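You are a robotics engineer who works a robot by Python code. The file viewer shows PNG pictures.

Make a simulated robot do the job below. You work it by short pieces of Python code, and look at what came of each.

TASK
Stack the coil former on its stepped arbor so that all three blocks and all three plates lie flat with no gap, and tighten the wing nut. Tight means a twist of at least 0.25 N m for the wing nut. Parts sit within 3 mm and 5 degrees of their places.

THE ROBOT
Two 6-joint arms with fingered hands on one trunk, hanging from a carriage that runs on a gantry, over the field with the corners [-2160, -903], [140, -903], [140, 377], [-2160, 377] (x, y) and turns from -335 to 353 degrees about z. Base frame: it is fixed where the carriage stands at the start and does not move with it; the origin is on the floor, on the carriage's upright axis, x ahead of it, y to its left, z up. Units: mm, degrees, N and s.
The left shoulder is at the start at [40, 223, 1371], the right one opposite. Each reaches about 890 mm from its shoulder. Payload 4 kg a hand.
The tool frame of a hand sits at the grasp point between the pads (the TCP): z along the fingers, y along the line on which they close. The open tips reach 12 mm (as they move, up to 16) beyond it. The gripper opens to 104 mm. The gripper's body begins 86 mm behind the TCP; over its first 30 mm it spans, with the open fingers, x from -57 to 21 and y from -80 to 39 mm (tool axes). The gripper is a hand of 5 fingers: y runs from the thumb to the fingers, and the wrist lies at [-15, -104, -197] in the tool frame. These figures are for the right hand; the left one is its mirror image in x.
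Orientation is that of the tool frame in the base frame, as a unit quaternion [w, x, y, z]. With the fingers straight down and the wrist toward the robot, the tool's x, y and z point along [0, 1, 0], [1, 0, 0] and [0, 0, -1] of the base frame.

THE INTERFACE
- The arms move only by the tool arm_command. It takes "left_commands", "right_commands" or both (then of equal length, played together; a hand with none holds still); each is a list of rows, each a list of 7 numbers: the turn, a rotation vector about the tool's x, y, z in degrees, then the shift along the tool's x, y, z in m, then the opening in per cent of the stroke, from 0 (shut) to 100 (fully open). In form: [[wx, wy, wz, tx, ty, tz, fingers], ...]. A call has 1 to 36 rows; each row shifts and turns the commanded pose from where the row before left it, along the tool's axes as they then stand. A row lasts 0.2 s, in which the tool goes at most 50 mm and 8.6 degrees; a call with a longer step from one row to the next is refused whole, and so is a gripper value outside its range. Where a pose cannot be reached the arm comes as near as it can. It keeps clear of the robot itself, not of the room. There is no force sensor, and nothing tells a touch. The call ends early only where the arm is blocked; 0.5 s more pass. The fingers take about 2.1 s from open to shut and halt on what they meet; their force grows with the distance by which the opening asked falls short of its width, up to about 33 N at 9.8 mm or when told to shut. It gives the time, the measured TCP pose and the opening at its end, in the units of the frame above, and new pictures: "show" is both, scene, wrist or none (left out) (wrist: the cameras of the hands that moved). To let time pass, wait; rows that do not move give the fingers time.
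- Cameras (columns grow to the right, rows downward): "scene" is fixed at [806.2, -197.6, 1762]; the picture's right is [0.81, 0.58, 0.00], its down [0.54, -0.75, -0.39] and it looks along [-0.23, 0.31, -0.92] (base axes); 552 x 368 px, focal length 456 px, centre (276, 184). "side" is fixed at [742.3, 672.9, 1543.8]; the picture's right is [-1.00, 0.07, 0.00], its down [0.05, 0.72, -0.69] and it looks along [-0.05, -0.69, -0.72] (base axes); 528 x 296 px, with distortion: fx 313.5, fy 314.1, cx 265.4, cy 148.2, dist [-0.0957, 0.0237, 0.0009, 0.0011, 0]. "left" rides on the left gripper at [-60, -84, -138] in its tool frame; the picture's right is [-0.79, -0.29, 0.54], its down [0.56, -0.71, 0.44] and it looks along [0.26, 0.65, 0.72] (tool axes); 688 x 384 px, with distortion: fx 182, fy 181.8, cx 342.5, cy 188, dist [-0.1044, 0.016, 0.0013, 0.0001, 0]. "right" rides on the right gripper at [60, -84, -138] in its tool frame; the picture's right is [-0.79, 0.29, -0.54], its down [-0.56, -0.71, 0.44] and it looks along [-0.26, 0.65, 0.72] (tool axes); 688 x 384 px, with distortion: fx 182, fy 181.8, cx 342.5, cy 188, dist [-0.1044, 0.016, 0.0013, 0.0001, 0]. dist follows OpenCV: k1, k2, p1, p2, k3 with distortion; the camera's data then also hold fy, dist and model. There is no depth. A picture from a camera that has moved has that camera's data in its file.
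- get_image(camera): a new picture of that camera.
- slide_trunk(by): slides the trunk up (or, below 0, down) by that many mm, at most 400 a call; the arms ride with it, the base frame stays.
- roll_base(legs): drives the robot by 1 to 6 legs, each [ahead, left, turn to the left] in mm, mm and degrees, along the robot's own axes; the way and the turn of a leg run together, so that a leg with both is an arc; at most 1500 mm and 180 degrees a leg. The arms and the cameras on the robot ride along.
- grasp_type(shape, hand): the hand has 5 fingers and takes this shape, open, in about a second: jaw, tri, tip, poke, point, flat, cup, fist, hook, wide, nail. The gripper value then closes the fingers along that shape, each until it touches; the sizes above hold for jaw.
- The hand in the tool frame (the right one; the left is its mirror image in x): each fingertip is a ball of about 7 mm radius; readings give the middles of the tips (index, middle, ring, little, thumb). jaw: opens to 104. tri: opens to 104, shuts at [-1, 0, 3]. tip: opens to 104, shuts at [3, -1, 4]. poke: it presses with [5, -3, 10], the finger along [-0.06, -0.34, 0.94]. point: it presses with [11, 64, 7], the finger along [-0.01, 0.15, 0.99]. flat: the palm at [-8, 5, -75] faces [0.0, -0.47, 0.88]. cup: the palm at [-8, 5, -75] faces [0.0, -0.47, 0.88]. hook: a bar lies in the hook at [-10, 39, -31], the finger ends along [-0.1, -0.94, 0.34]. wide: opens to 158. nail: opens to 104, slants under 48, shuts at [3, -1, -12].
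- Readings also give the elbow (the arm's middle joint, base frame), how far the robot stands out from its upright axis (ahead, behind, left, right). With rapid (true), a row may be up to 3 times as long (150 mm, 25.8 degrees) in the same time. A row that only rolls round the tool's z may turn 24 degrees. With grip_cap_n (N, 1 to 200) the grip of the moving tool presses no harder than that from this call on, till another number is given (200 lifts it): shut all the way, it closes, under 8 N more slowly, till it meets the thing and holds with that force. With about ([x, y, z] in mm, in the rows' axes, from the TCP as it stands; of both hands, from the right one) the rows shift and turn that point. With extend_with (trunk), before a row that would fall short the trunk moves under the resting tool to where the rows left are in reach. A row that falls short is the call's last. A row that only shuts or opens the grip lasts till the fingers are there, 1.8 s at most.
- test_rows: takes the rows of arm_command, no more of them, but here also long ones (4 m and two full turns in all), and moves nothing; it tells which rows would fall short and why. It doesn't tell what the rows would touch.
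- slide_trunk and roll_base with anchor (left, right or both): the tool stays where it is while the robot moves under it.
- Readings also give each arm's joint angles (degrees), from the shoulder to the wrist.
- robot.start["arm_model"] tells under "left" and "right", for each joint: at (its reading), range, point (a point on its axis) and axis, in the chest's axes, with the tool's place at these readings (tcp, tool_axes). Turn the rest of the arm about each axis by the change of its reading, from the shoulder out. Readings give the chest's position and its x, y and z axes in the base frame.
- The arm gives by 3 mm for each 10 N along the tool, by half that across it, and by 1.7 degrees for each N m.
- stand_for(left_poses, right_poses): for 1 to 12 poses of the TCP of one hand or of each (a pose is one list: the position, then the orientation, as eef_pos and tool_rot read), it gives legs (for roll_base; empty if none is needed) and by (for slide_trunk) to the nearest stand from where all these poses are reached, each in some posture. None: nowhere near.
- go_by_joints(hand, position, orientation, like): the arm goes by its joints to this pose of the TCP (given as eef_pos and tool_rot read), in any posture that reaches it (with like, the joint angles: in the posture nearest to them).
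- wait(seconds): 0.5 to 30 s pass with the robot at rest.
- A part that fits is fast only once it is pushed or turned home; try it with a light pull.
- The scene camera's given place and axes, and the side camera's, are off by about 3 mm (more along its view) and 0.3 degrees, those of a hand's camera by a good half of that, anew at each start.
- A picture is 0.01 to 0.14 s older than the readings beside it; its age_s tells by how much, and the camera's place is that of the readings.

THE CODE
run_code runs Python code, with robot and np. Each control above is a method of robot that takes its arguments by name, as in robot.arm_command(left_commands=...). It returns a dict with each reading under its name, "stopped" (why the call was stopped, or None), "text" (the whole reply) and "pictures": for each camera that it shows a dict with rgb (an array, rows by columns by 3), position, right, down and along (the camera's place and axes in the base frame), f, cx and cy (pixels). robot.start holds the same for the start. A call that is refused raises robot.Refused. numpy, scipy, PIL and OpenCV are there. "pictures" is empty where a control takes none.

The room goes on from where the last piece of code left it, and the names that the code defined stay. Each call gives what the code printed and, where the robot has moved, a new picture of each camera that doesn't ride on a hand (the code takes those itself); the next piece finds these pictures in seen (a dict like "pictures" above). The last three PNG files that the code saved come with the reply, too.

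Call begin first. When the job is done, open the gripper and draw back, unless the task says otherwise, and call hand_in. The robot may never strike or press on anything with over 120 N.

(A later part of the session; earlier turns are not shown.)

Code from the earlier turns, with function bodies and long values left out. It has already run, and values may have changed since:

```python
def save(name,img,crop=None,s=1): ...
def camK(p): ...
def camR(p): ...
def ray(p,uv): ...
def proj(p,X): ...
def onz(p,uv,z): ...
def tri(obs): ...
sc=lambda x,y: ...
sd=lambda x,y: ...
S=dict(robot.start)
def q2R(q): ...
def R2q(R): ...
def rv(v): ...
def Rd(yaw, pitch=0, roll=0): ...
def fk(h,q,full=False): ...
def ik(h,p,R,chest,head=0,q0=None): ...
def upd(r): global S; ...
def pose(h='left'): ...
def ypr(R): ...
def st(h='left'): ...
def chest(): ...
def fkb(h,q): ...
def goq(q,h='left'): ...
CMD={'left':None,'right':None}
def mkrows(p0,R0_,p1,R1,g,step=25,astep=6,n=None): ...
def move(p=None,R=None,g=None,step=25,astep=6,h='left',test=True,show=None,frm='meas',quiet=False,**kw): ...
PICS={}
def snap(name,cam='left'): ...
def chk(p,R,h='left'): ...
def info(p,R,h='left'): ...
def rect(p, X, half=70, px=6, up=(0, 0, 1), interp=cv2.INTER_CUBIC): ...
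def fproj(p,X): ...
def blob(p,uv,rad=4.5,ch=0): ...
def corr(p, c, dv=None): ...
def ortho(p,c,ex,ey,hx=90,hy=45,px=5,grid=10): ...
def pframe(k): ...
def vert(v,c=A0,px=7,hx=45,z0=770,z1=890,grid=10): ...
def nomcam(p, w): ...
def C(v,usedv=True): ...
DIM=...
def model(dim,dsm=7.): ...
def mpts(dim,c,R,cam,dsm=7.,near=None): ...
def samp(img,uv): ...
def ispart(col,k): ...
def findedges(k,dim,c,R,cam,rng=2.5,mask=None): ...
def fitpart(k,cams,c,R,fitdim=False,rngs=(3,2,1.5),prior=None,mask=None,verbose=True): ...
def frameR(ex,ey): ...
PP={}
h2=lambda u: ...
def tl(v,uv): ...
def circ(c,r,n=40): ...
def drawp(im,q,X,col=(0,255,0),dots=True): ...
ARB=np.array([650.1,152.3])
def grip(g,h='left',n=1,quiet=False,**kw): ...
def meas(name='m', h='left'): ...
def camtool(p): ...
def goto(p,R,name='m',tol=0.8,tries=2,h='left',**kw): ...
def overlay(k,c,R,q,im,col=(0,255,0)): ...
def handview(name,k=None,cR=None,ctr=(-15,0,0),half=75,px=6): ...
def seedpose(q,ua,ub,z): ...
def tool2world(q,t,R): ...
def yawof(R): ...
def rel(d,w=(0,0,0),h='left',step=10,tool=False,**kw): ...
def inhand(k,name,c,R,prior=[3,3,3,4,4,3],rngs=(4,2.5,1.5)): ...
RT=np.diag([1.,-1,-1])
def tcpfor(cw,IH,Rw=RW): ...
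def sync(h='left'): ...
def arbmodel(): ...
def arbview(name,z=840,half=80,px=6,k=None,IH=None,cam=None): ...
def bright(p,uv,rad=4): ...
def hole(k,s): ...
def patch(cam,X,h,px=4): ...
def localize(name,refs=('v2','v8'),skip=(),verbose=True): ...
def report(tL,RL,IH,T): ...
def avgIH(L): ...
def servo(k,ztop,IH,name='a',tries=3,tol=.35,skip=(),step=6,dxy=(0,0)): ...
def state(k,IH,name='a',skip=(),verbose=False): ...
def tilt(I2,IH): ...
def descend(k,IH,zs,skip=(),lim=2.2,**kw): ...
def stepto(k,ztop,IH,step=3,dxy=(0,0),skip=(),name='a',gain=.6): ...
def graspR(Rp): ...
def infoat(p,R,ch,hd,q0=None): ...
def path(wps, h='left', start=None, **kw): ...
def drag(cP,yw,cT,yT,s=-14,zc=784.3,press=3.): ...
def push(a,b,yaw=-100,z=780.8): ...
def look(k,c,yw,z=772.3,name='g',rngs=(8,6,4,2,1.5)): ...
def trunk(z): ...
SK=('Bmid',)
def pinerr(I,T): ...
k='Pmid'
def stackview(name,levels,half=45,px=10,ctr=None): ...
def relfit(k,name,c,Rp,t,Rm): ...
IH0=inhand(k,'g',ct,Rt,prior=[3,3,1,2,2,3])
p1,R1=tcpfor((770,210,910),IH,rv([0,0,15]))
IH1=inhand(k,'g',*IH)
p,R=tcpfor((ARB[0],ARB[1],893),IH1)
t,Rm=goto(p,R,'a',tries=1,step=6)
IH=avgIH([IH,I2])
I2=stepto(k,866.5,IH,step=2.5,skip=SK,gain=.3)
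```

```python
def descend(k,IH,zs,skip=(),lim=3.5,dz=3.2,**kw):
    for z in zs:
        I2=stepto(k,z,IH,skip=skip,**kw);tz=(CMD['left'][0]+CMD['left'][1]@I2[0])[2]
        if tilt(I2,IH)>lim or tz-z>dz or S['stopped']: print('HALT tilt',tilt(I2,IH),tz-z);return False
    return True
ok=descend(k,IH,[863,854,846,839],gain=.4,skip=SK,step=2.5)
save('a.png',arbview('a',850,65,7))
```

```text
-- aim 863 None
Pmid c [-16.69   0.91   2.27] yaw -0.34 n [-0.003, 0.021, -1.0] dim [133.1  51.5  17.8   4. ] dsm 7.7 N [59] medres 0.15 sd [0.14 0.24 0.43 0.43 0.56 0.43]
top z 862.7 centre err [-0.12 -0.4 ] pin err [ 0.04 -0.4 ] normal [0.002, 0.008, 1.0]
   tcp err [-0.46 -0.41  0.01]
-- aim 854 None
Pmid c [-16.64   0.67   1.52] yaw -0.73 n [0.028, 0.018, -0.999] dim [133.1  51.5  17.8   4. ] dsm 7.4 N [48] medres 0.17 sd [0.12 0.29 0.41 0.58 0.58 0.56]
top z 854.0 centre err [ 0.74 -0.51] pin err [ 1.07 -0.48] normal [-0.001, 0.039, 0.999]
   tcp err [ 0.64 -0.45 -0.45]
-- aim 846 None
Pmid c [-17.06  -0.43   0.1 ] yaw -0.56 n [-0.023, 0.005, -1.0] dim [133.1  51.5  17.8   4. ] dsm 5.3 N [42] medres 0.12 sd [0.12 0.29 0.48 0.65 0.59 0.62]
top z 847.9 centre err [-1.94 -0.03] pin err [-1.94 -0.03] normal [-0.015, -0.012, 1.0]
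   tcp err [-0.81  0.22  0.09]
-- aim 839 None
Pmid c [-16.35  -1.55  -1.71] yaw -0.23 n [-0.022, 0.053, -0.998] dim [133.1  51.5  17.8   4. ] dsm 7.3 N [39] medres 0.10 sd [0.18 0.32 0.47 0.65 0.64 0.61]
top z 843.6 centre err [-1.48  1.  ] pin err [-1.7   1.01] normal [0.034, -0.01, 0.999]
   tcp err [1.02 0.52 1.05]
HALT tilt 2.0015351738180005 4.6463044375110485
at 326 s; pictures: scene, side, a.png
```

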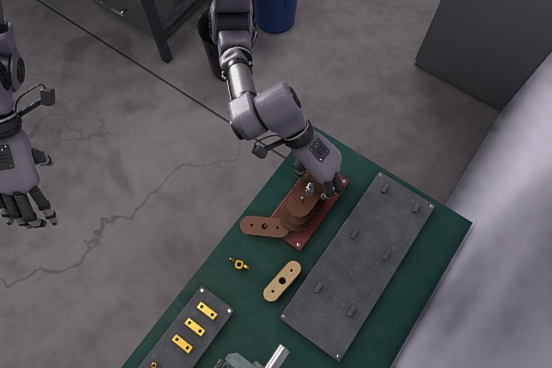

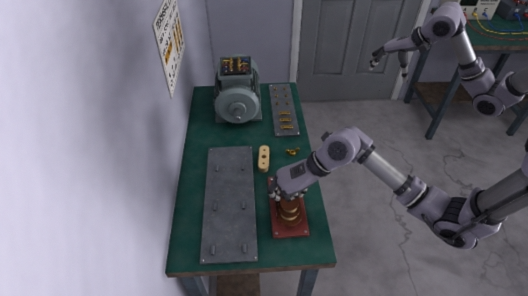

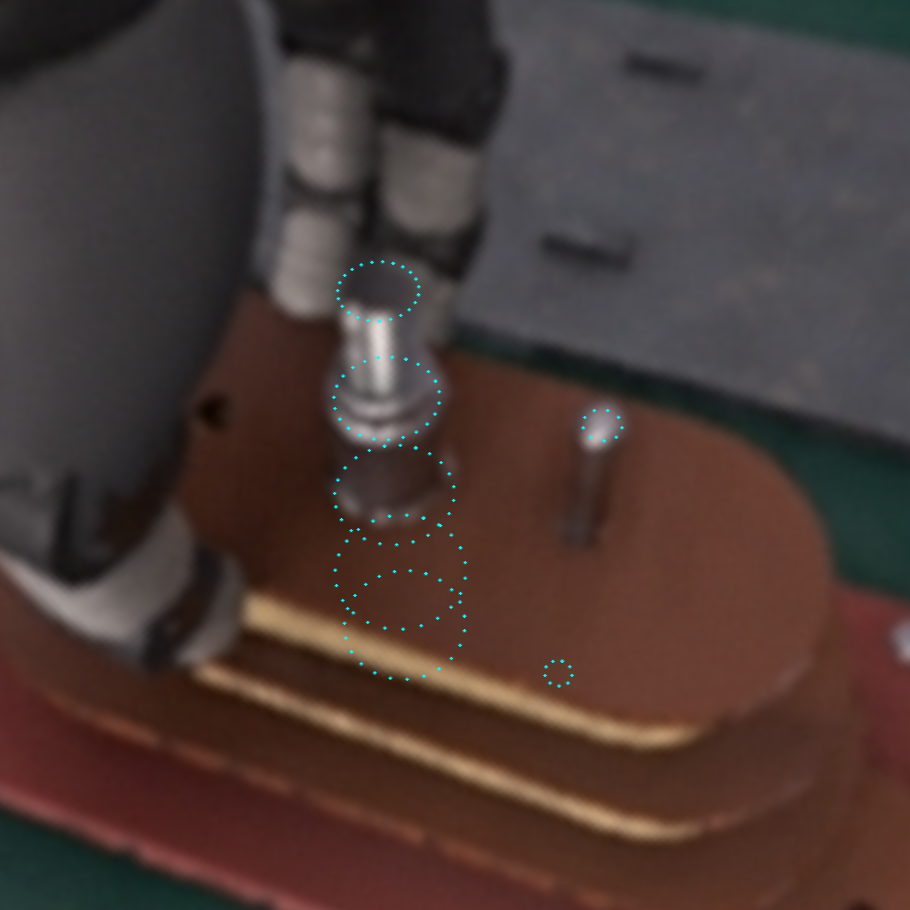

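```python
rel((0,0,-1),step=1)
grip(62)
sync();rel((0,0,72),step=20)
move((800,110,915),Rd(-80),frm='cmd')
r=upd(robot.roll_base(legs=[[92,-48,0]]));print(S['robot x, y, heading'],S['stopped']);sync()
pv,Rv=np.array([810,50,845.]),Rd(-105,-40);info(pv,Rv)
move(pv+[0,0,50],Rd(-100,-10),frm='cmd');move(pv,Rv,frm='cmd');meas('c2');localize('c2',refs=('v4','v6'),skip=SK)
save('a.png',stackview('c2',[('Bbig',811),('Pbig',815),('Bmid',835),('Pmid',839)],75,7,(650,140,830)))
```

```text
t 326.3 left [650.2 169.1 841.9] yaw,zx,zy [-0.8   1.21 -0.58] open 45.5 q [4.0, -7.6, 0.0, 104.0, -32.8, -78.6, 41.3] stop None
62 open 64.2 [[-9.2, 39.0, 3.9], [10.2, 39.2, 4.3], [26.4, -7.0, -56.8], [42.4, -9.2, -63.2], [0.0, -40.1, 3.0]] [650.6, 169.9, 839.6] None
t 329.5 left [649.  169.3 909.8] yaw,zx,zy [-0.49  1.13 -0.  ] open 64.3 q [9.1, -9.4, 0.0, 111.7, -34.5, -89.5, 34.1] stop None
t 332.8 left [800.  109.6 913.8] yaw,zx,zy [-79.9    0.08   0.35] open 64.3 q [35.3, 20.7, 0.0, 77.2, 40.8, -83.9, -36.3] stop None
[126.9, 194.1, -45.3] None
q [  46.26   31.95    0.     21.46   99.55  -86.83 -106.21] 1.9 19.5 elbow [ 606.44  287.43 1102.86] wrist [875.67 246.11 930.4 ] cam [791.66 213.37 896.72]
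t 336.8 left [809.3  52.1 893.1] yaw,zx,zy [-99.92  -1.66  -9.99] open 64.3 q [29.2, 31.2, 0.0, 76.6, 69.0, -82.9, -58.1] stop None
t 338.5 left [811.9  53.4 846.2] yaw,zx,zy [-104.62   -9.37  -38.07] open 64.3 q [44.0, 32.4, 0.0, 25.6, 100.5, -86.4, -103.8] stop None
loc [-0.03  0.02 -0.03 -0.57 -0.28  0.12] ['scr3', 'Bsm_a', 'Bsm_b', 'Bsm_c', 't1'] rms 0.15
at 339 s; pictures: scene, side, a.png
```

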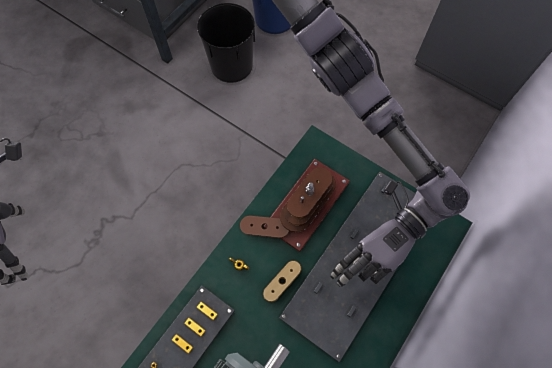

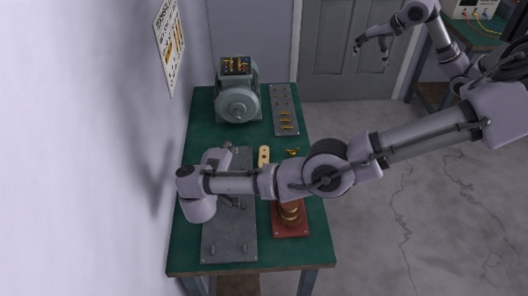

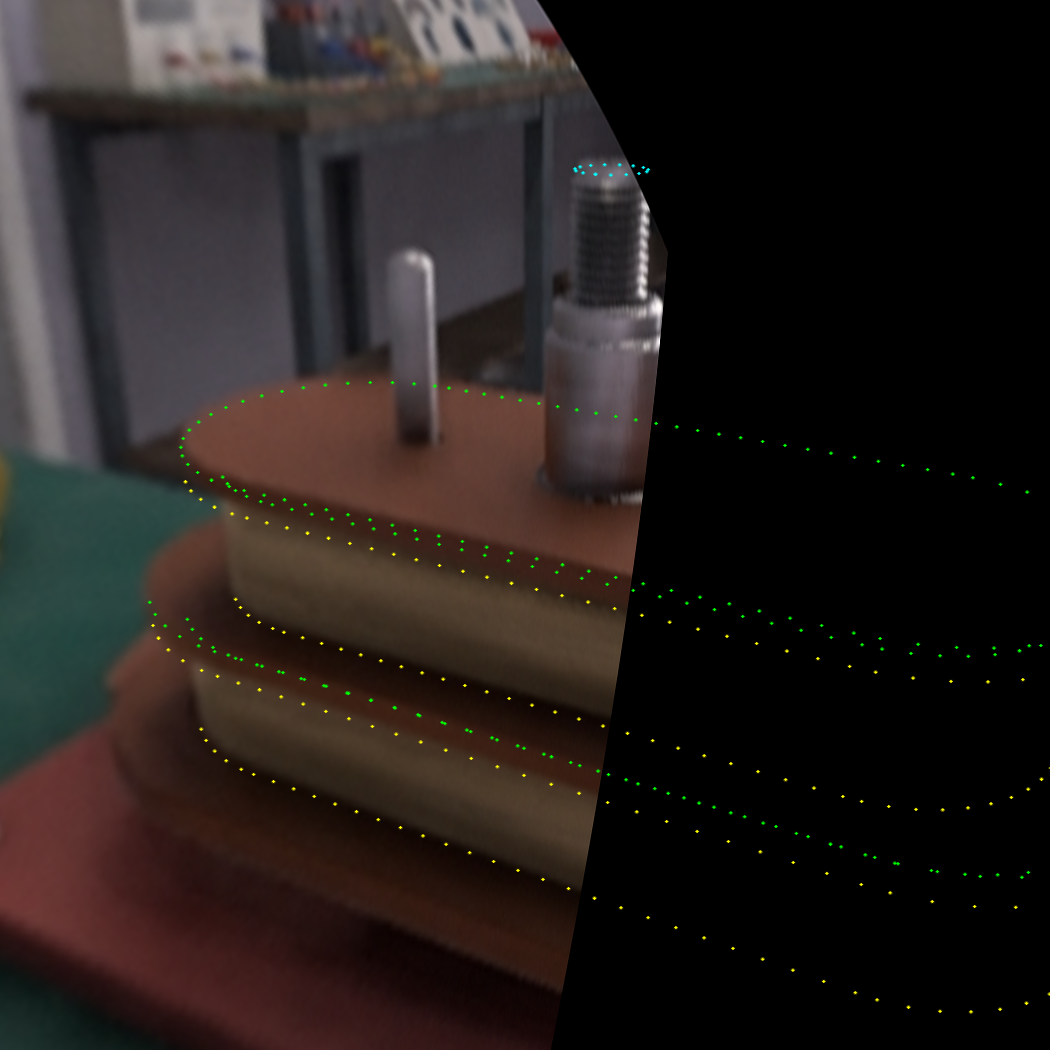

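```python
k='Bsm';c,Rp=PP[k];c=c.copy();c[2]=780.0;Rg=Rd(yawof(Rp)-90);pg=c+Rg@np.array([11,0,2.5])
ch,hd=chest()
for y in (194,140,100):
    cc=[130,y,1283];print(y)
    for p_,R_ in [(pg,Rg),(pg+[0,0,140],Rg),((650,163,905),Rd(0)),((650,163,855),Rd(0))]: print('  ',infoat(p_,R_,cc,hd,[5,0,0,100,-22,-80,38]))
```

```text
194
   q [ 15. -10.   0.  77. -35. -65.  46.] e 0 m 13 elbow [358. 198. 964.] wrist [606.   7. 975.]
   q [ 22. -13.   0.  95. -35. -86.  33.] e 0 m 10 elbow [369. 162. 982.] wrist [ 606.    7. 1115.]
   q [ -4.   1.   0. 127. -25. -95.  37.] e 0 m 17 elbow [322. 325. 938.] wrist [ 546.  178. 1102.]
   q [ -9.   1.   0. 121. -25. -85.  41.] e 0 m 23 elbow [303. 342. 938.] wrist [ 546.  178. 1052.]
140
   q [  9.  -6.   0.  87. -30. -67.  43.] e 0 m 17 elbow [351. 188. 949.] wrist [606.   7. 975.]
   q [ 16.  -8.   0. 105. -29. -89.  31.] e 0 m 15 elbow [371. 150. 964.] wrist [ 606.    7. 1115.]
   q [-14.  16.   0. 134. -13. -95.  48.] e 0 m 10 elbow [346. 372. 955.] wrist [ 546.  178. 1102.]
   q [-17.  13.   0. 127. -16. -85.  50.] e 0 m 17 elbow [321. 376. 954.] wrist [ 546.  178. 1052.]
100
   q [  4.  -2.   0.  93. -25. -68.  42.] e 0 m 21 elbow [349. 184. 942.] wrist [606.   7. 975.]
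   q [ 12.  -2.   0. 111. -24. -92.  31.] e 0 m 21 elbow [377. 149. 953.] wrist [ 606.    7. 1115.]
   q [-26.  34.   0. 138.  -3. -91.  65.] e 0 m 6 elbow [ 382.  433. 1012.] wrist [ 546.  178. 1102.]
   q [-26.  26.   0. 130.  -9. -82.  61.] e 0 m 14 elbow [343. 413. 991.] wrist [ 546.  178. 1052.]
at 339 s; pictures: none, as the robot has not moved
```

```python
sync();move((790,30,900),Rd(-80),frm='cmd',g=46)
move(pg+[0,0,110],Rg,frm='cmd')
t,Rm=goto(pg+[0,0,28],Rg,'h',tries=1)
c2,R2,im=look(k,c,yawof(Rp),780,'h',(4,2,1.5));print('in tool',Rm.T@(c2-t),S['left_fingertips'])
save('a.png',handview('h',k,(Rm.T@(c2-t),Rm.T@R2),(-15,0,25),85,5)[0])
save('b.png',PICS['h']['rgb'],None,2)
```

```text
t 341.7 left [787.6  28.5 899.3] yaw,zx,zy [-79.79   0.11   0.01] open 47.4 q [25.8, 21.9, 0.0, 89.8, 42.1, -84.2, -31.4] stop None
t 344.7 left [708.4 -21.9 888.2] yaw,zx,zy [-8.19  0.4  -0.11] open 47.4 q [19.2, -11.8, 0.0, 93.0, -33.3, -81.1, 33.6] stop None
goto [708.12 -19.53 805.5 ] err [ 0.63 -0.3  -0.99] [ 0.01 -0.26  0.06] q [16.0, -10.1, 0.0, 81.8, -34.0, -69.9, 42.6] None
Bsm c [707.85 -28.98 779.85] yaw 83.68 n [-0.002, -0.002, 1.0] dim [104.7  34.1  15.3  20. ] dsm 6.2 N [118] medres 0.12 sd [0.16 0.07 0.26 0.29 0.27 0.17]
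in tool [-9.63  1.59 26.65] [[-7.1, 31.0, 3.6], [10.0, 30.9, 4.4], [26.1, -7.1, -54.5], [41.9, -10.1, -61.5], [0.2, -31.8, 2.9]]
at 348 s; pictures: scene, side, a.png, b.png
```

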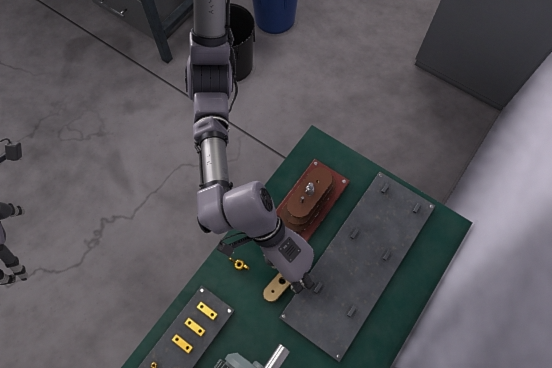

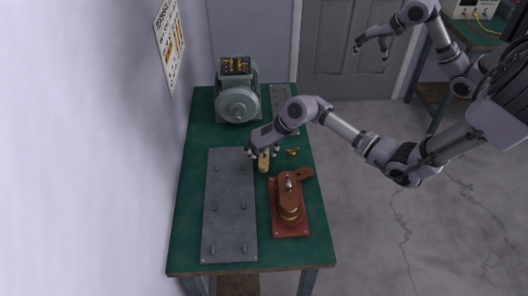

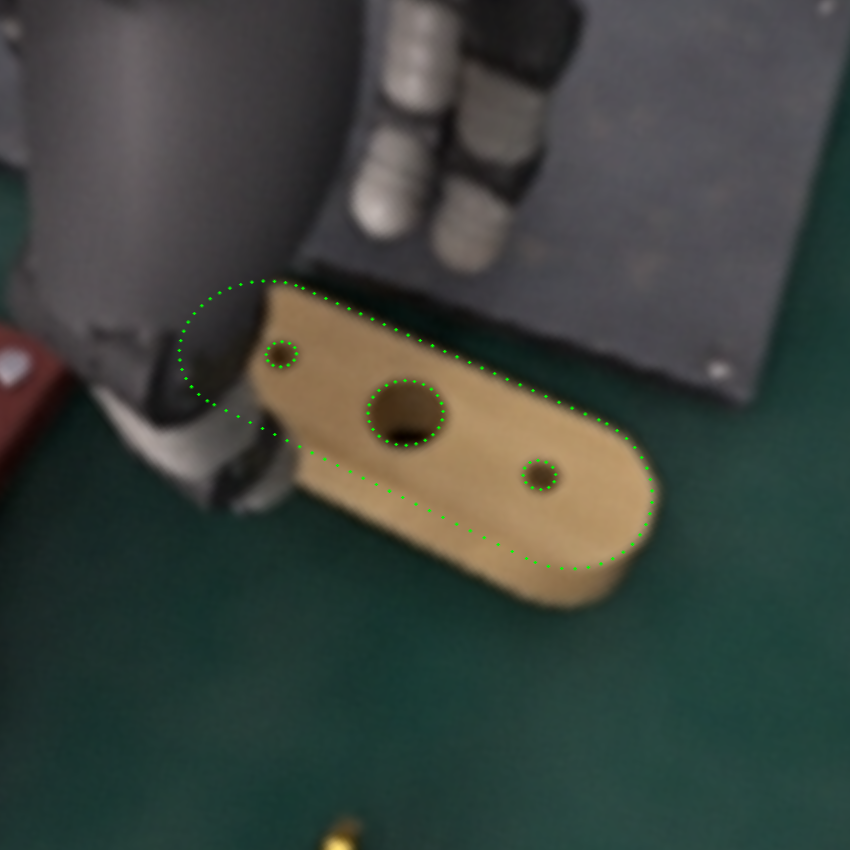

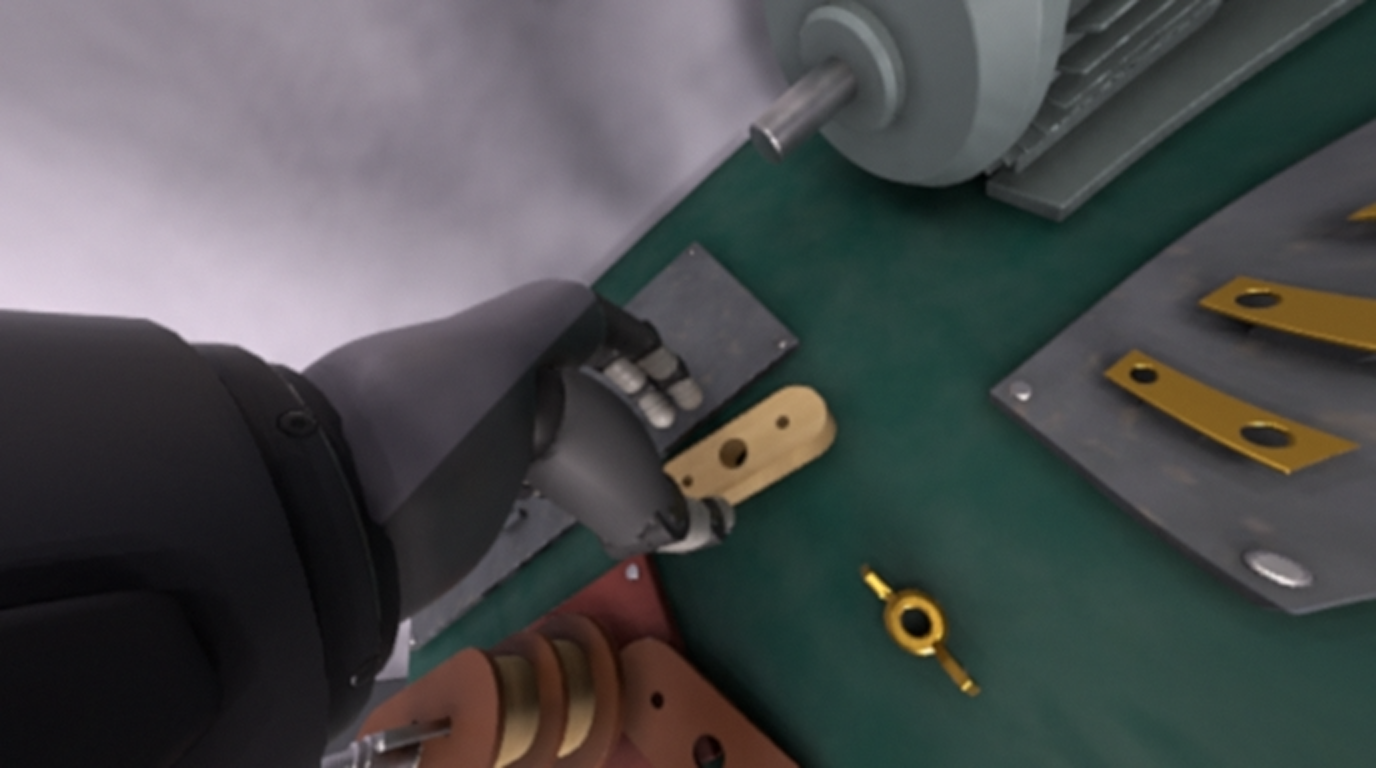

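```python
PICS['n0']=PICS['h']
rel((1,1.0,29.7),tool=True)
grip(22,grip_cap_n=16)
t,Rm=meas('g');IH0=inhand(k,'g',(-10.6,0,-3),RT)
CMD['left']=(t,Rm);rel((0,0,25))
t,Rm=meas('g2');IH=inhand(k,'g2',*IH0);print(S['left_opening'],S['left_fingertips'])
assert abs(IH[0][2]+3)<3
CMD['left']=(t,Rm);rel((0,0,115),step=20)
t,Rm=meas('g3');IH1=inhand(k,'g3',*IH);IH=avgIH([IH0,IH,IH1]);CMD['left']=(t,Rm)
p,R=tcpfor((ARB[0],ARB[1],922),IH);info(p,R);move(p,R,frm='cmd',step=20)
p,R=tcpfor((ARB[0],ARB[1],907),IH);t,Rm=goto(p,R,'a',tries=1,step=8)
SK=('Bmid','Bsm')
I2=state(k,IH,skip=SK,verbose=True)
save('a.png',arbview('a',860,80,6))
```

```text
t 349.0 left [709.3 -16.6 777.8] yaw,zx,zy [-6.49 -0.25 -0.07] open 47.4 q [15.2, -9.3, 0.0, 77.3, -34.3, -65.4, 45.6] stop None
22 open 27.6 [[-7.7, 19.8, 3.6], [9.7, 19.4, 4.1], [26.0, -6.9, -60.0], [41.9, -9.7, -66.4], [0.5, -20.8, 2.3]] [709.0, -16.9, 777.5] None
Bsm c [-12.1    1.13  -2.44] yaw -1.20 n [-0.005, -0.006, -1.0] dim [104.7  34.1  15.3  20. ] dsm 6.5 N [98] medres 0.12 sd [0.08 0.23 0.39 0.46 0.52 0.31]
t 351.9 left [707.1 -17.1 801.8] yaw,zx,zy [-6.49 -0.32  0.02] open 27.3 q [15.7, -10.0, 0.0, 81.4, -33.9, -69.3, 42.9] stop None
Bsm c [-11.9    1.88  -1.18] yaw -1.03 n [0.001, 0.017, -1.0] dim [104.7  34.1  15.3  20. ] dsm 6.5 N [99] medres 0.15 sd [0.09 0.25 0.35 0.47 0.46 0.34]
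27.3 [[-7.7, 19.8, 3.6], [9.7, 19.4, 4.1], [27.5, -5.2, -65.5], [42.2, -6.9, -70.4], [0.0, -21.9, 2.1]]
t 354.0 left [709.4 -17.7 917.3] yaw,zx,zy [-6.49 -0.32  0.02] open 27.3 q [21.7, -12.1, 0.0, 95.5, -33.9, -86.6, 32.6] stop None
Bsm c [-11.76   2.51  -0.41] yaw -0.88 n [-0.003, 0.009, -1.0] dim [104.7  34.1  15.3  20. ] dsm 6.5 N [100] medres 0.18 sd [0.11 0.33 0.47 0.54 0.5  0.37]
q [ -3.57   1.82   0.   129.75 -23.48 -97.1   35.49] 0.0 14.3 elbow [328.19 323.73 937.48] wrist [ 543.11  181.58 1117.18] cam [ 562.54  106.11 1058.21]
t 355.3 left [701.2   3.5 918.1] yaw,zx,zy [-6.   -0.32  0.02] open 27.3 q [18.7, -11.6, 0.0, 100.2, -33.5, -88.0, 31.6] stop None
goto [648.49 164.25 905.62] err [ 1.3   4.52 -0.56] [-0.05  0.29  0.07] q [-4.7, 0.3, 0.0, 127.9, -24.8, -93.7, 35.9] None
loc [ 0.    0.01 -0.02 -0.22  0.22  0.91] ['scr1', 'scr3', 'Psm_a', 'Psm_b'] rms 0.10
Bsm c [-11.82   2.    -1.02] yaw -2.00 n [-0.024, 0.006, -1.0] dim [104.7  34.1  15.3  20. ] dsm 6.6 N [92] medres 0.20 sd [0.1  0.26 0.38 0.54 0.6  0.39]
top z 908.2 centre err [-1.36 -3.59] pin err [-0.9  -3.58] normal [-0.006, -0.023, 1.0]
at 359 s; pictures: scene, side, a.png
```

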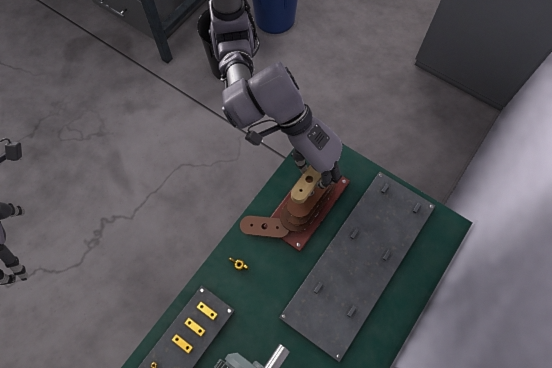

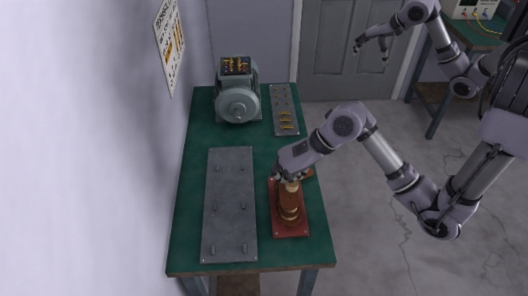

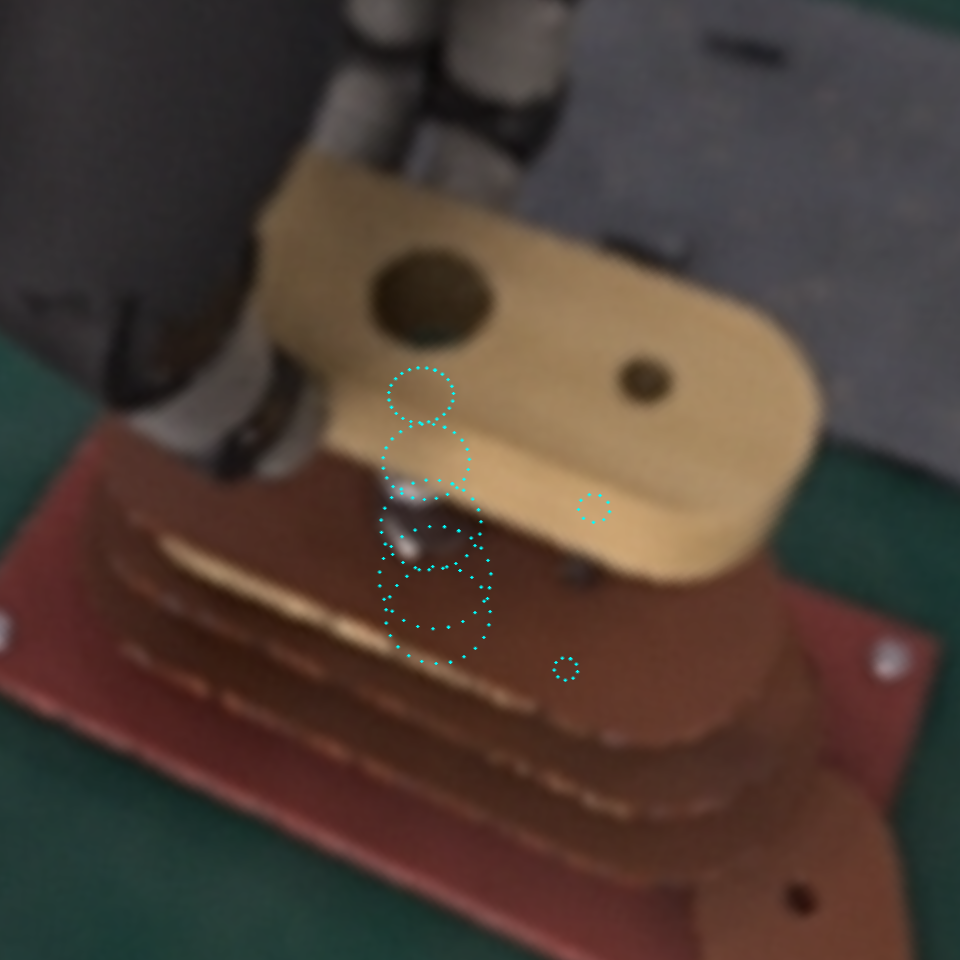

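```python
_move=move
def move(p=None,R=None,*a,**kw):
    r=_move(p,R,*a,**kw);h=kw.get('h','left')
    if np.linalg.norm(pose(h)[0]-CMD[h][0])>9: print('SHORT?',[l for l in r['text'].split('\n') if 'short' in l or 'block' in l]);raise RuntimeError('fell short')
    return r
def state(k,IH,name='a',skip=(),verbose=False):
    meas(name);tL,RL=localize(name,skip=skip,verbose=verbose);I2=inhand(k,name,*IH,prior=[3,3,ZP,1,4,3]);report(tL,RL,I2,DIM[k][3]);CMD['left']=(tL,RL);return I2
ZP=.08
IH=(np.array([-12.6,.4,-3.4]),rv([0,0,-1.4])@RT)
I2=state(k,IH,skip=SK);IH=avgIH([IH,I2])
I2=stepto(k,905,IH,step=4,skip=SK,gain=.8)
I2=stepto(k,895,IH,step=4,skip=SK,gain=.5)
for i in range(4):
    e=(pinerr(IH,20)+pinerr(I2,20))/2;print('e',e)
    if np.abs(e).max()<.55 and i>0: break
    I2=stepto(k,890,IH,step=3,skip=SK,gain=.5)
save('a.png',arbview('a',870,60,7))
```

```text
Bsm c [-11.79   2.21  -0.64] yaw -1.23 n [-0.005, -0.0, -1.0] dim [104.7  34.1  15.3  20. ] dsm 6.4 N [96] medres 0.17 sd [0.09 0.25 0.38 0.45 0.57 0.37]
top z 907.7 centre err [-1.08 -3.99] pin err [-1.04 -3.99] normal [-0.012, -0.003, 1.0]
-- aim 905 None
Bsm c [-11.98   1.42  -1.99] yaw -2.13 n [-0.029, 0.011, -1.0] dim [104.7  34.1  15.3  20. ] dsm 6.7 N [94] medres 0.21 sd [0.08 0.13 0.1  0.51 0.51 0.35]
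top z 905.1 centre err [-1.19  2.82] pin err [-0.67  2.84] normal [0.012, -0.03, 0.999]
   tcp err [-1.1   2.01  0.13]
-- aim 895 None
Bsm c [-12.02   1.93   0.06] yaw -1.98 n [-0.058, 0.0, -0.998] dim [104.7  34.1  15.3  20. ] dsm 6.5 N [96] medres 0.24 sd [0.13 0.3  0.42 0.47 0.7  0.47]
top z 891.9 centre err [1.28 3.25] pin err [1.72 3.31] normal [0.0, -0.059, 0.998]
   tcp err [ 0.61  1.91 -0.94]
e [1.23 2.64]
-- aim 890 None
Bsm c [-11.79   2.78   1.05] yaw 0.07 n [-0.016, 0.01, -1.0] dim [104.7  34.1  15.3  20. ] dsm 6.6 N [95] medres 0.20 sd [0.12 0.3  0.47 0.46 0.76 0.51]
top z 886.9 centre err [1.19 1.51] pin err [0.55 1.52] normal [0.011, -0.017, 1.0]
   tcp err [-0.1   0.79  0.02]
e [0.28 1.19]
-- aim 890 None
Bsm c [-12.24   0.96  -1.98] yaw -1.88 n [-0.07, 0.024, -0.997] dim [104.7  34.1  15.3  20. ] dsm 6.5 N [96] medres 0.28 sd [0.09 0.14 0.13 0.57 0.46 0.36]
top z 890.2 centre err [-0.74  2.26] pin err [-0.35  2.33] normal [0.02, -0.064, 0.998]
   tcp err [-0.03  1.02  0.16]
e [-0.09  1.64]
-- aim 890 None
Bsm c [-12.46   2.3   -0.2 ] yaw -2.98 n [-0.055, 0.012, -0.998] dim [104.7  34.1  15.3  20. ] dsm 6.5 N [97] medres 0.22 sd [0.13 0.29 0.4  0.48 0.53 0.38]
top z 888.7 centre err [1.54 0.75] pin err [2.52 0.8 ] normal [0.008, -0.049, 0.999]
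   tcp err [0.66 0.05 0.46]
e [1.7  0.39]
-- aim 890 None
Bsm c [-12.31   1.43  -1.99] yaw -2.36 n [-0.045, 0.015, -0.999] dim [104.7  34.1  15.3  20. ] dsm 6.6 N [95] medres 0.22 sd [0.08 0.13 0.1  0.56 0.55 0.35]
top z 889.3 centre err [0.02 1.09] pin err [0.41 1.12] normal [0.014, -0.046, 0.999]
   tcp err [ 0.26  0.31 -0.64]
at 368 s; pictures: scene, side, a.png
```

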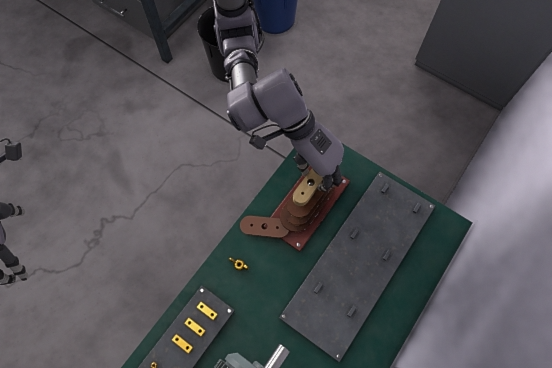

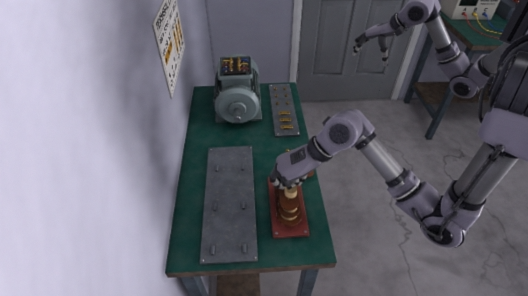

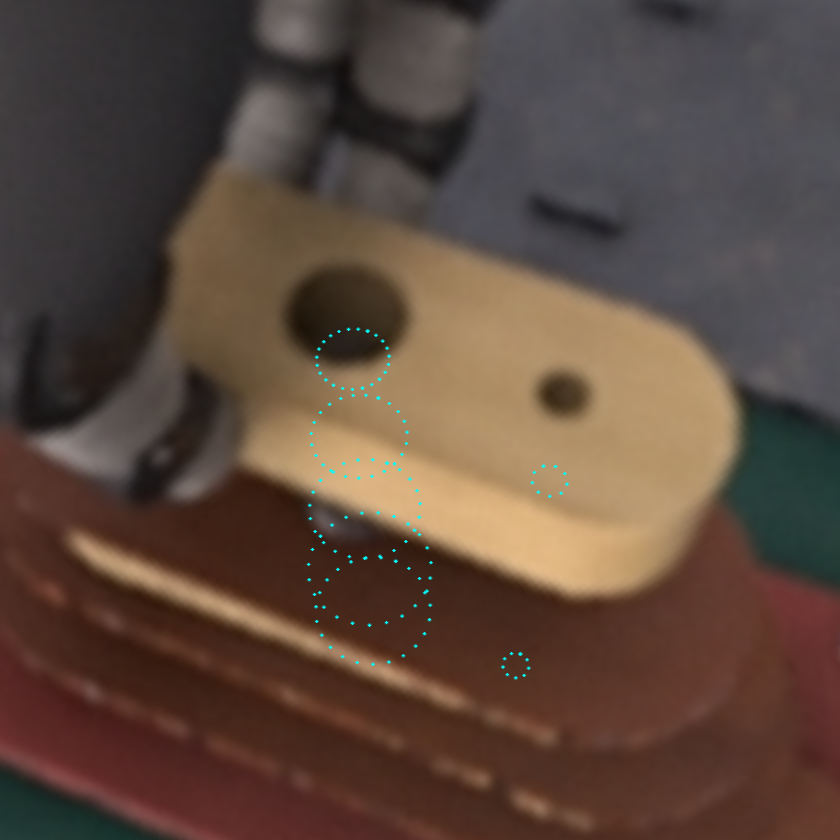

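```python
meas('a');tL,RL=localize('a',skip=SK);CMD['left']=(tL,RL);print(S['left_fingertips'])
save('a.png',np.vstack([np.hstack([handview(v,k,IH0,ctr=(-30,0,0),half=48,px=7)[0] for v in vv]) for vv in (('g','g2'),('g3','a'))]))
```

```text
loc [-0.01  0.   -0.   -0.57 -0.13  0.65] ['scr1', 'scr3', 'Psm_a', 'Psm_b'] rms 0.14
[[-7.7, 19.8, 3.6], [9.8, 19.9, 3.5], [27.5, -5.2, -65.5], [42.2, -6.9, -70.4], [-0.4, -21.8, 2.7]]
at 368 s; pictures: scene, side, a.png
```

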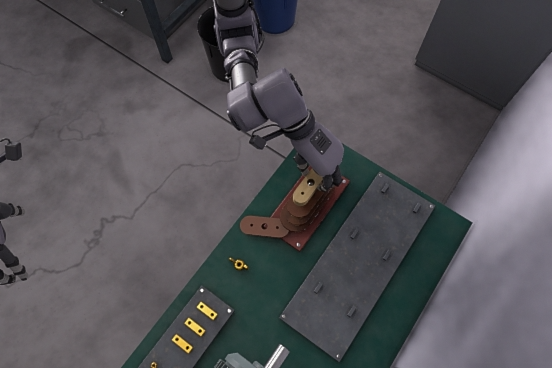

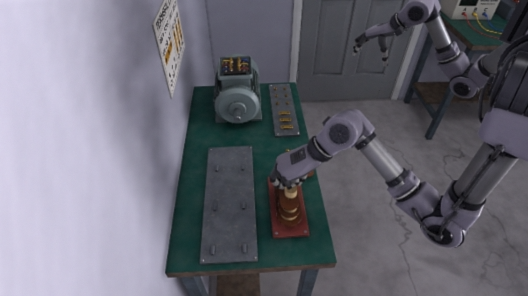

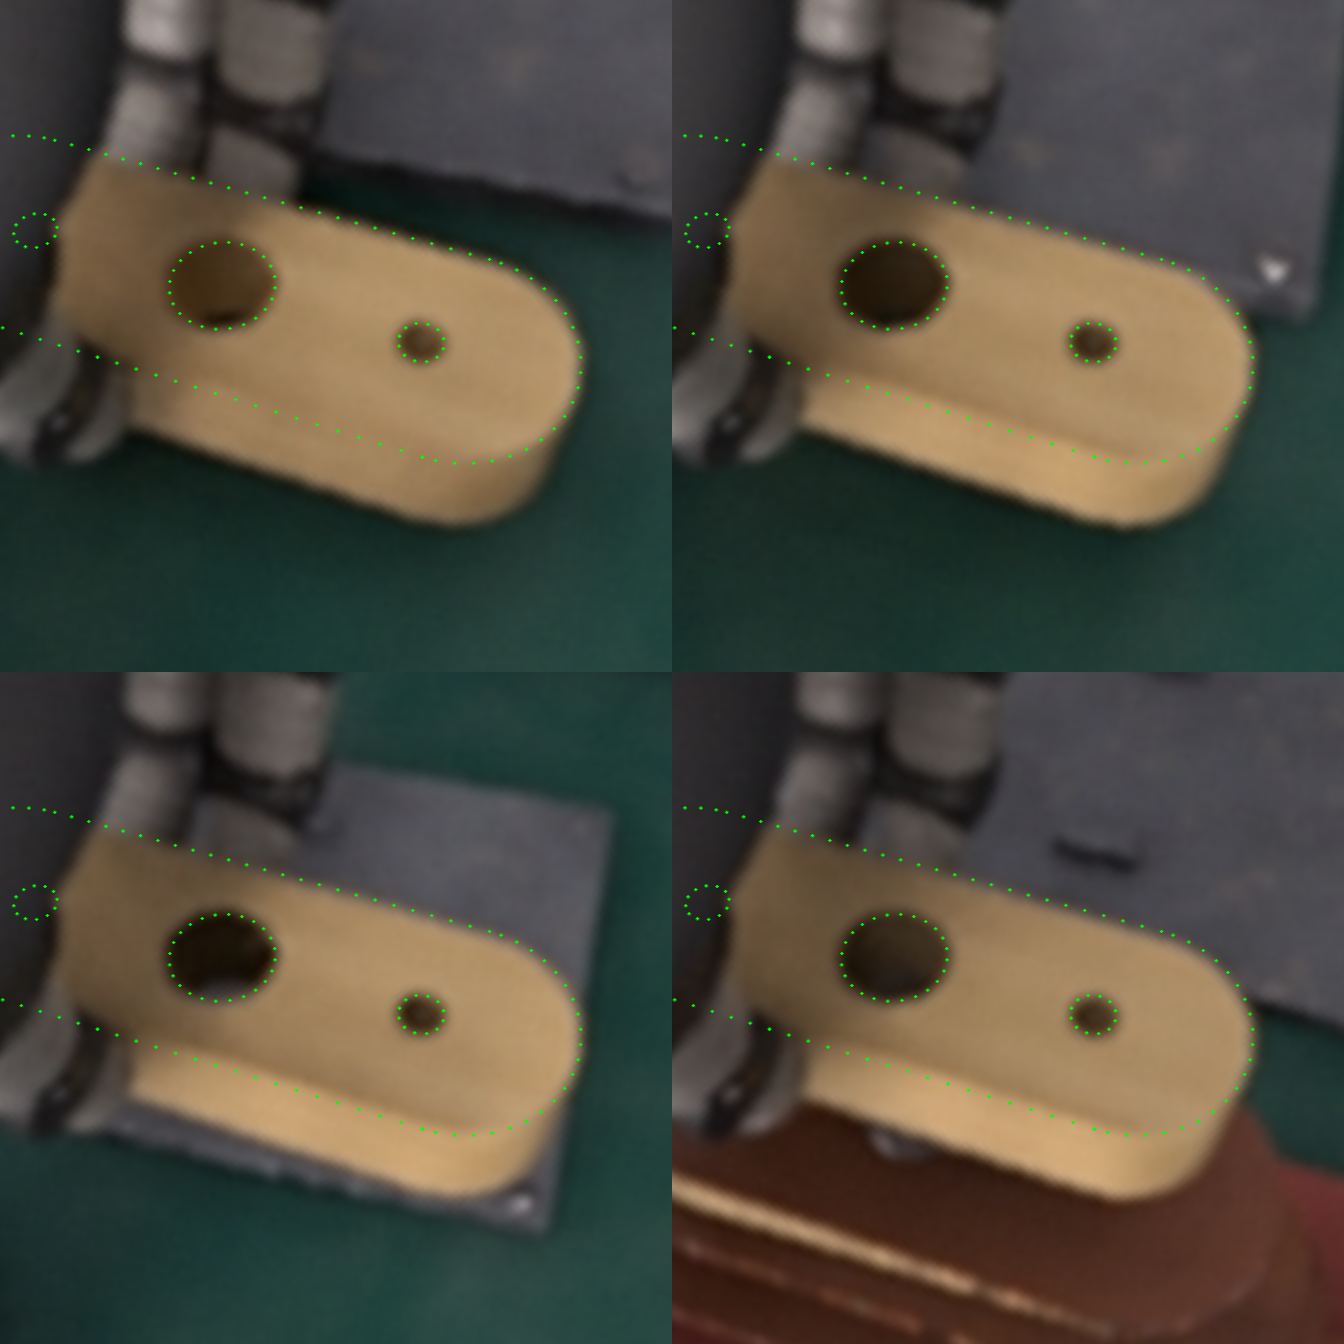

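```python
IH=(np.array([-12.35,.7,-3.1]),rv([0,0,-1.2])@RT)
def holepos(name,IH,s=-30):
    cam=camtool(PICS[name]);X=IH[0]+s*IH[1][:,0];u=blob(cam,fproj(cam,X[None])[0],6);return onz(cam,u,X[2])-X
def state(k,IH,name='a',skip=(),verbose=False):
    meas(name);tL,RL=localize(name,skip=skip,verbose=verbose);report(tL,RL,IH,DIM[k][3]);print('   hole shift',holepos(name,IH)[:2]);CMD['left']=(tL,RL);return IH
print(holepos('g',IH),holepos('a',IH))
state(k,IH,skip=SK)
for i in range(3):
    e=pinerr(IH,20)
    if np.abs(e).max()<.5: break
    stepto(k,890,IH,step=3,skip=SK,gain=.5)
stepto(k,882,IH,step=2.5,skip=SK,gain=.3)
save('a.png',handview('a',k,IH0,ctr=(-30,0,0),half=55,px=7)[0])
```

```text
[ 0.25 -0.37  0.  ] [-0.04 -0.52  0.  ]
top z 890.4 centre err [-0.44  0.08] pin err [-0.65  0.08] normal [0.001, 0.0, 1.0]
   hole shift [-0.05 -0.51]
-- aim 890 None
top z 889.3 centre err [-0.47  0.14] pin err [-0.42  0.14] normal [0.0, 0.001, 1.0]
   hole shift [-0.01 -0.5 ]
   tcp err [-0.5   0.15 -0.66]
-- aim 882 None
top z 882.6 centre err [0.25 0.45] pin err [0.32 0.45] normal [0.001, 0.001, 1.0]
   hole shift [ 0.42 -0.67]
   tcp err [0.24 0.46 0.55]
at 372 s; pictures: scene, side, a.png
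```

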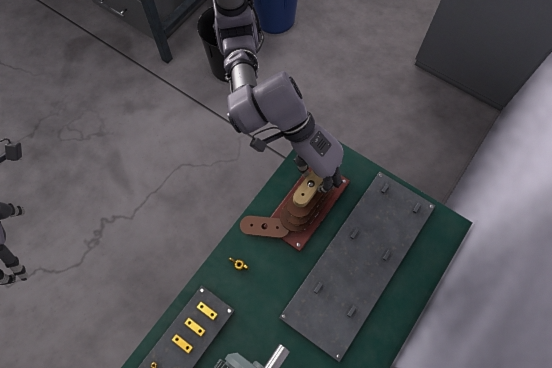

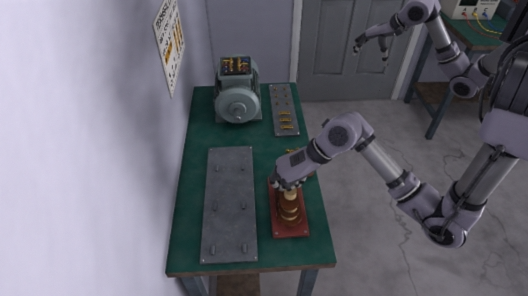

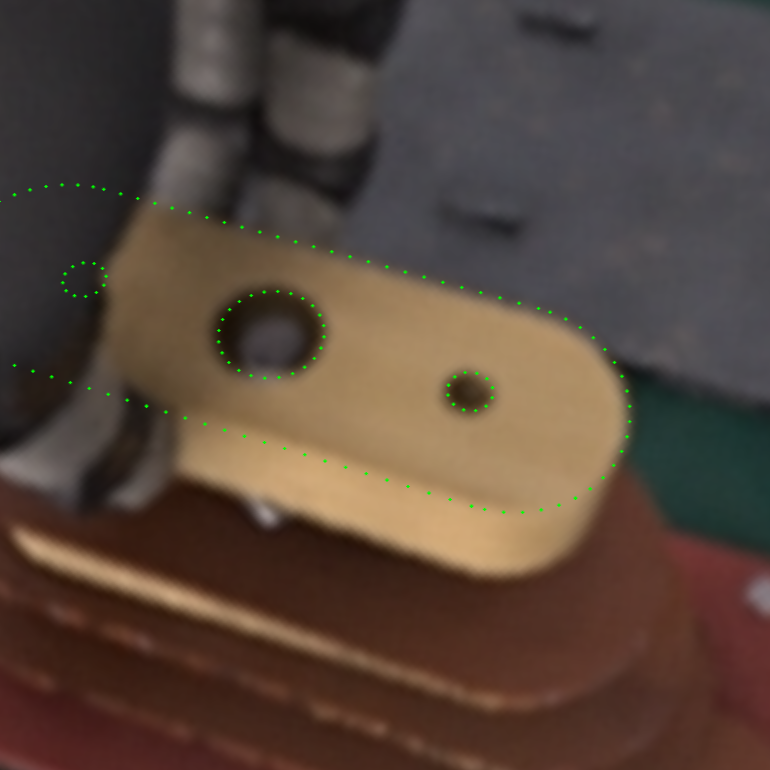

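```python
for z in [876,869,863,859.3]:
    stepto(k,z,IH,step=2.5,skip=SK,gain=.4)
    tz=(CMD['left'][0]+CMD['left'][1]@IH[0])[2]
    if tz-z>2.2 or (z>870 and np.linalg.norm(holepos('a',IH))>2): print('HALT');break
save('a.png',np.hstack([handview('a',k,IH0,ctr=(-30,0,0),half=55,px=7)[0],arbview('a',860,55,7)]))
```

```text
-- aim 876 None
top z 876.5 centre err [0.39 0.18] pin err [0.41 0.18] normal [0.002, -0.002, 1.0]
   hole shift [ 0.12 -0.37]
   tcp err [0.42 0.14 0.55]
-- aim 869 None
top z 869.7 centre err [ 0.21 -0.64] pin err [ 0.27 -0.64] normal [0.001, -0.0, 1.0]
   hole shift [ 0.2  -0.31]
   tcp err [ 0.19 -0.64  0.74]
-- aim 863 None
top z 862.2 centre err [-0.1  -0.46] pin err [-0.04 -0.46] normal [-0.0, 0.0, 1.0]
   hole shift [-0.3   0.15]
   tcp err [-0.13 -0.46 -0.8 ]
-- aim 859.3 None
top z 859.0 centre err [ 0.1  -0.22] pin err [-0.09 -0.22] normal [-0.0, -0.0, 1.0]
   hole shift [ 0.27 -0.08]
   tcp err [ 0.17 -0.22 -0.31]
at 378 s; pictures: scene, side, a.png
```

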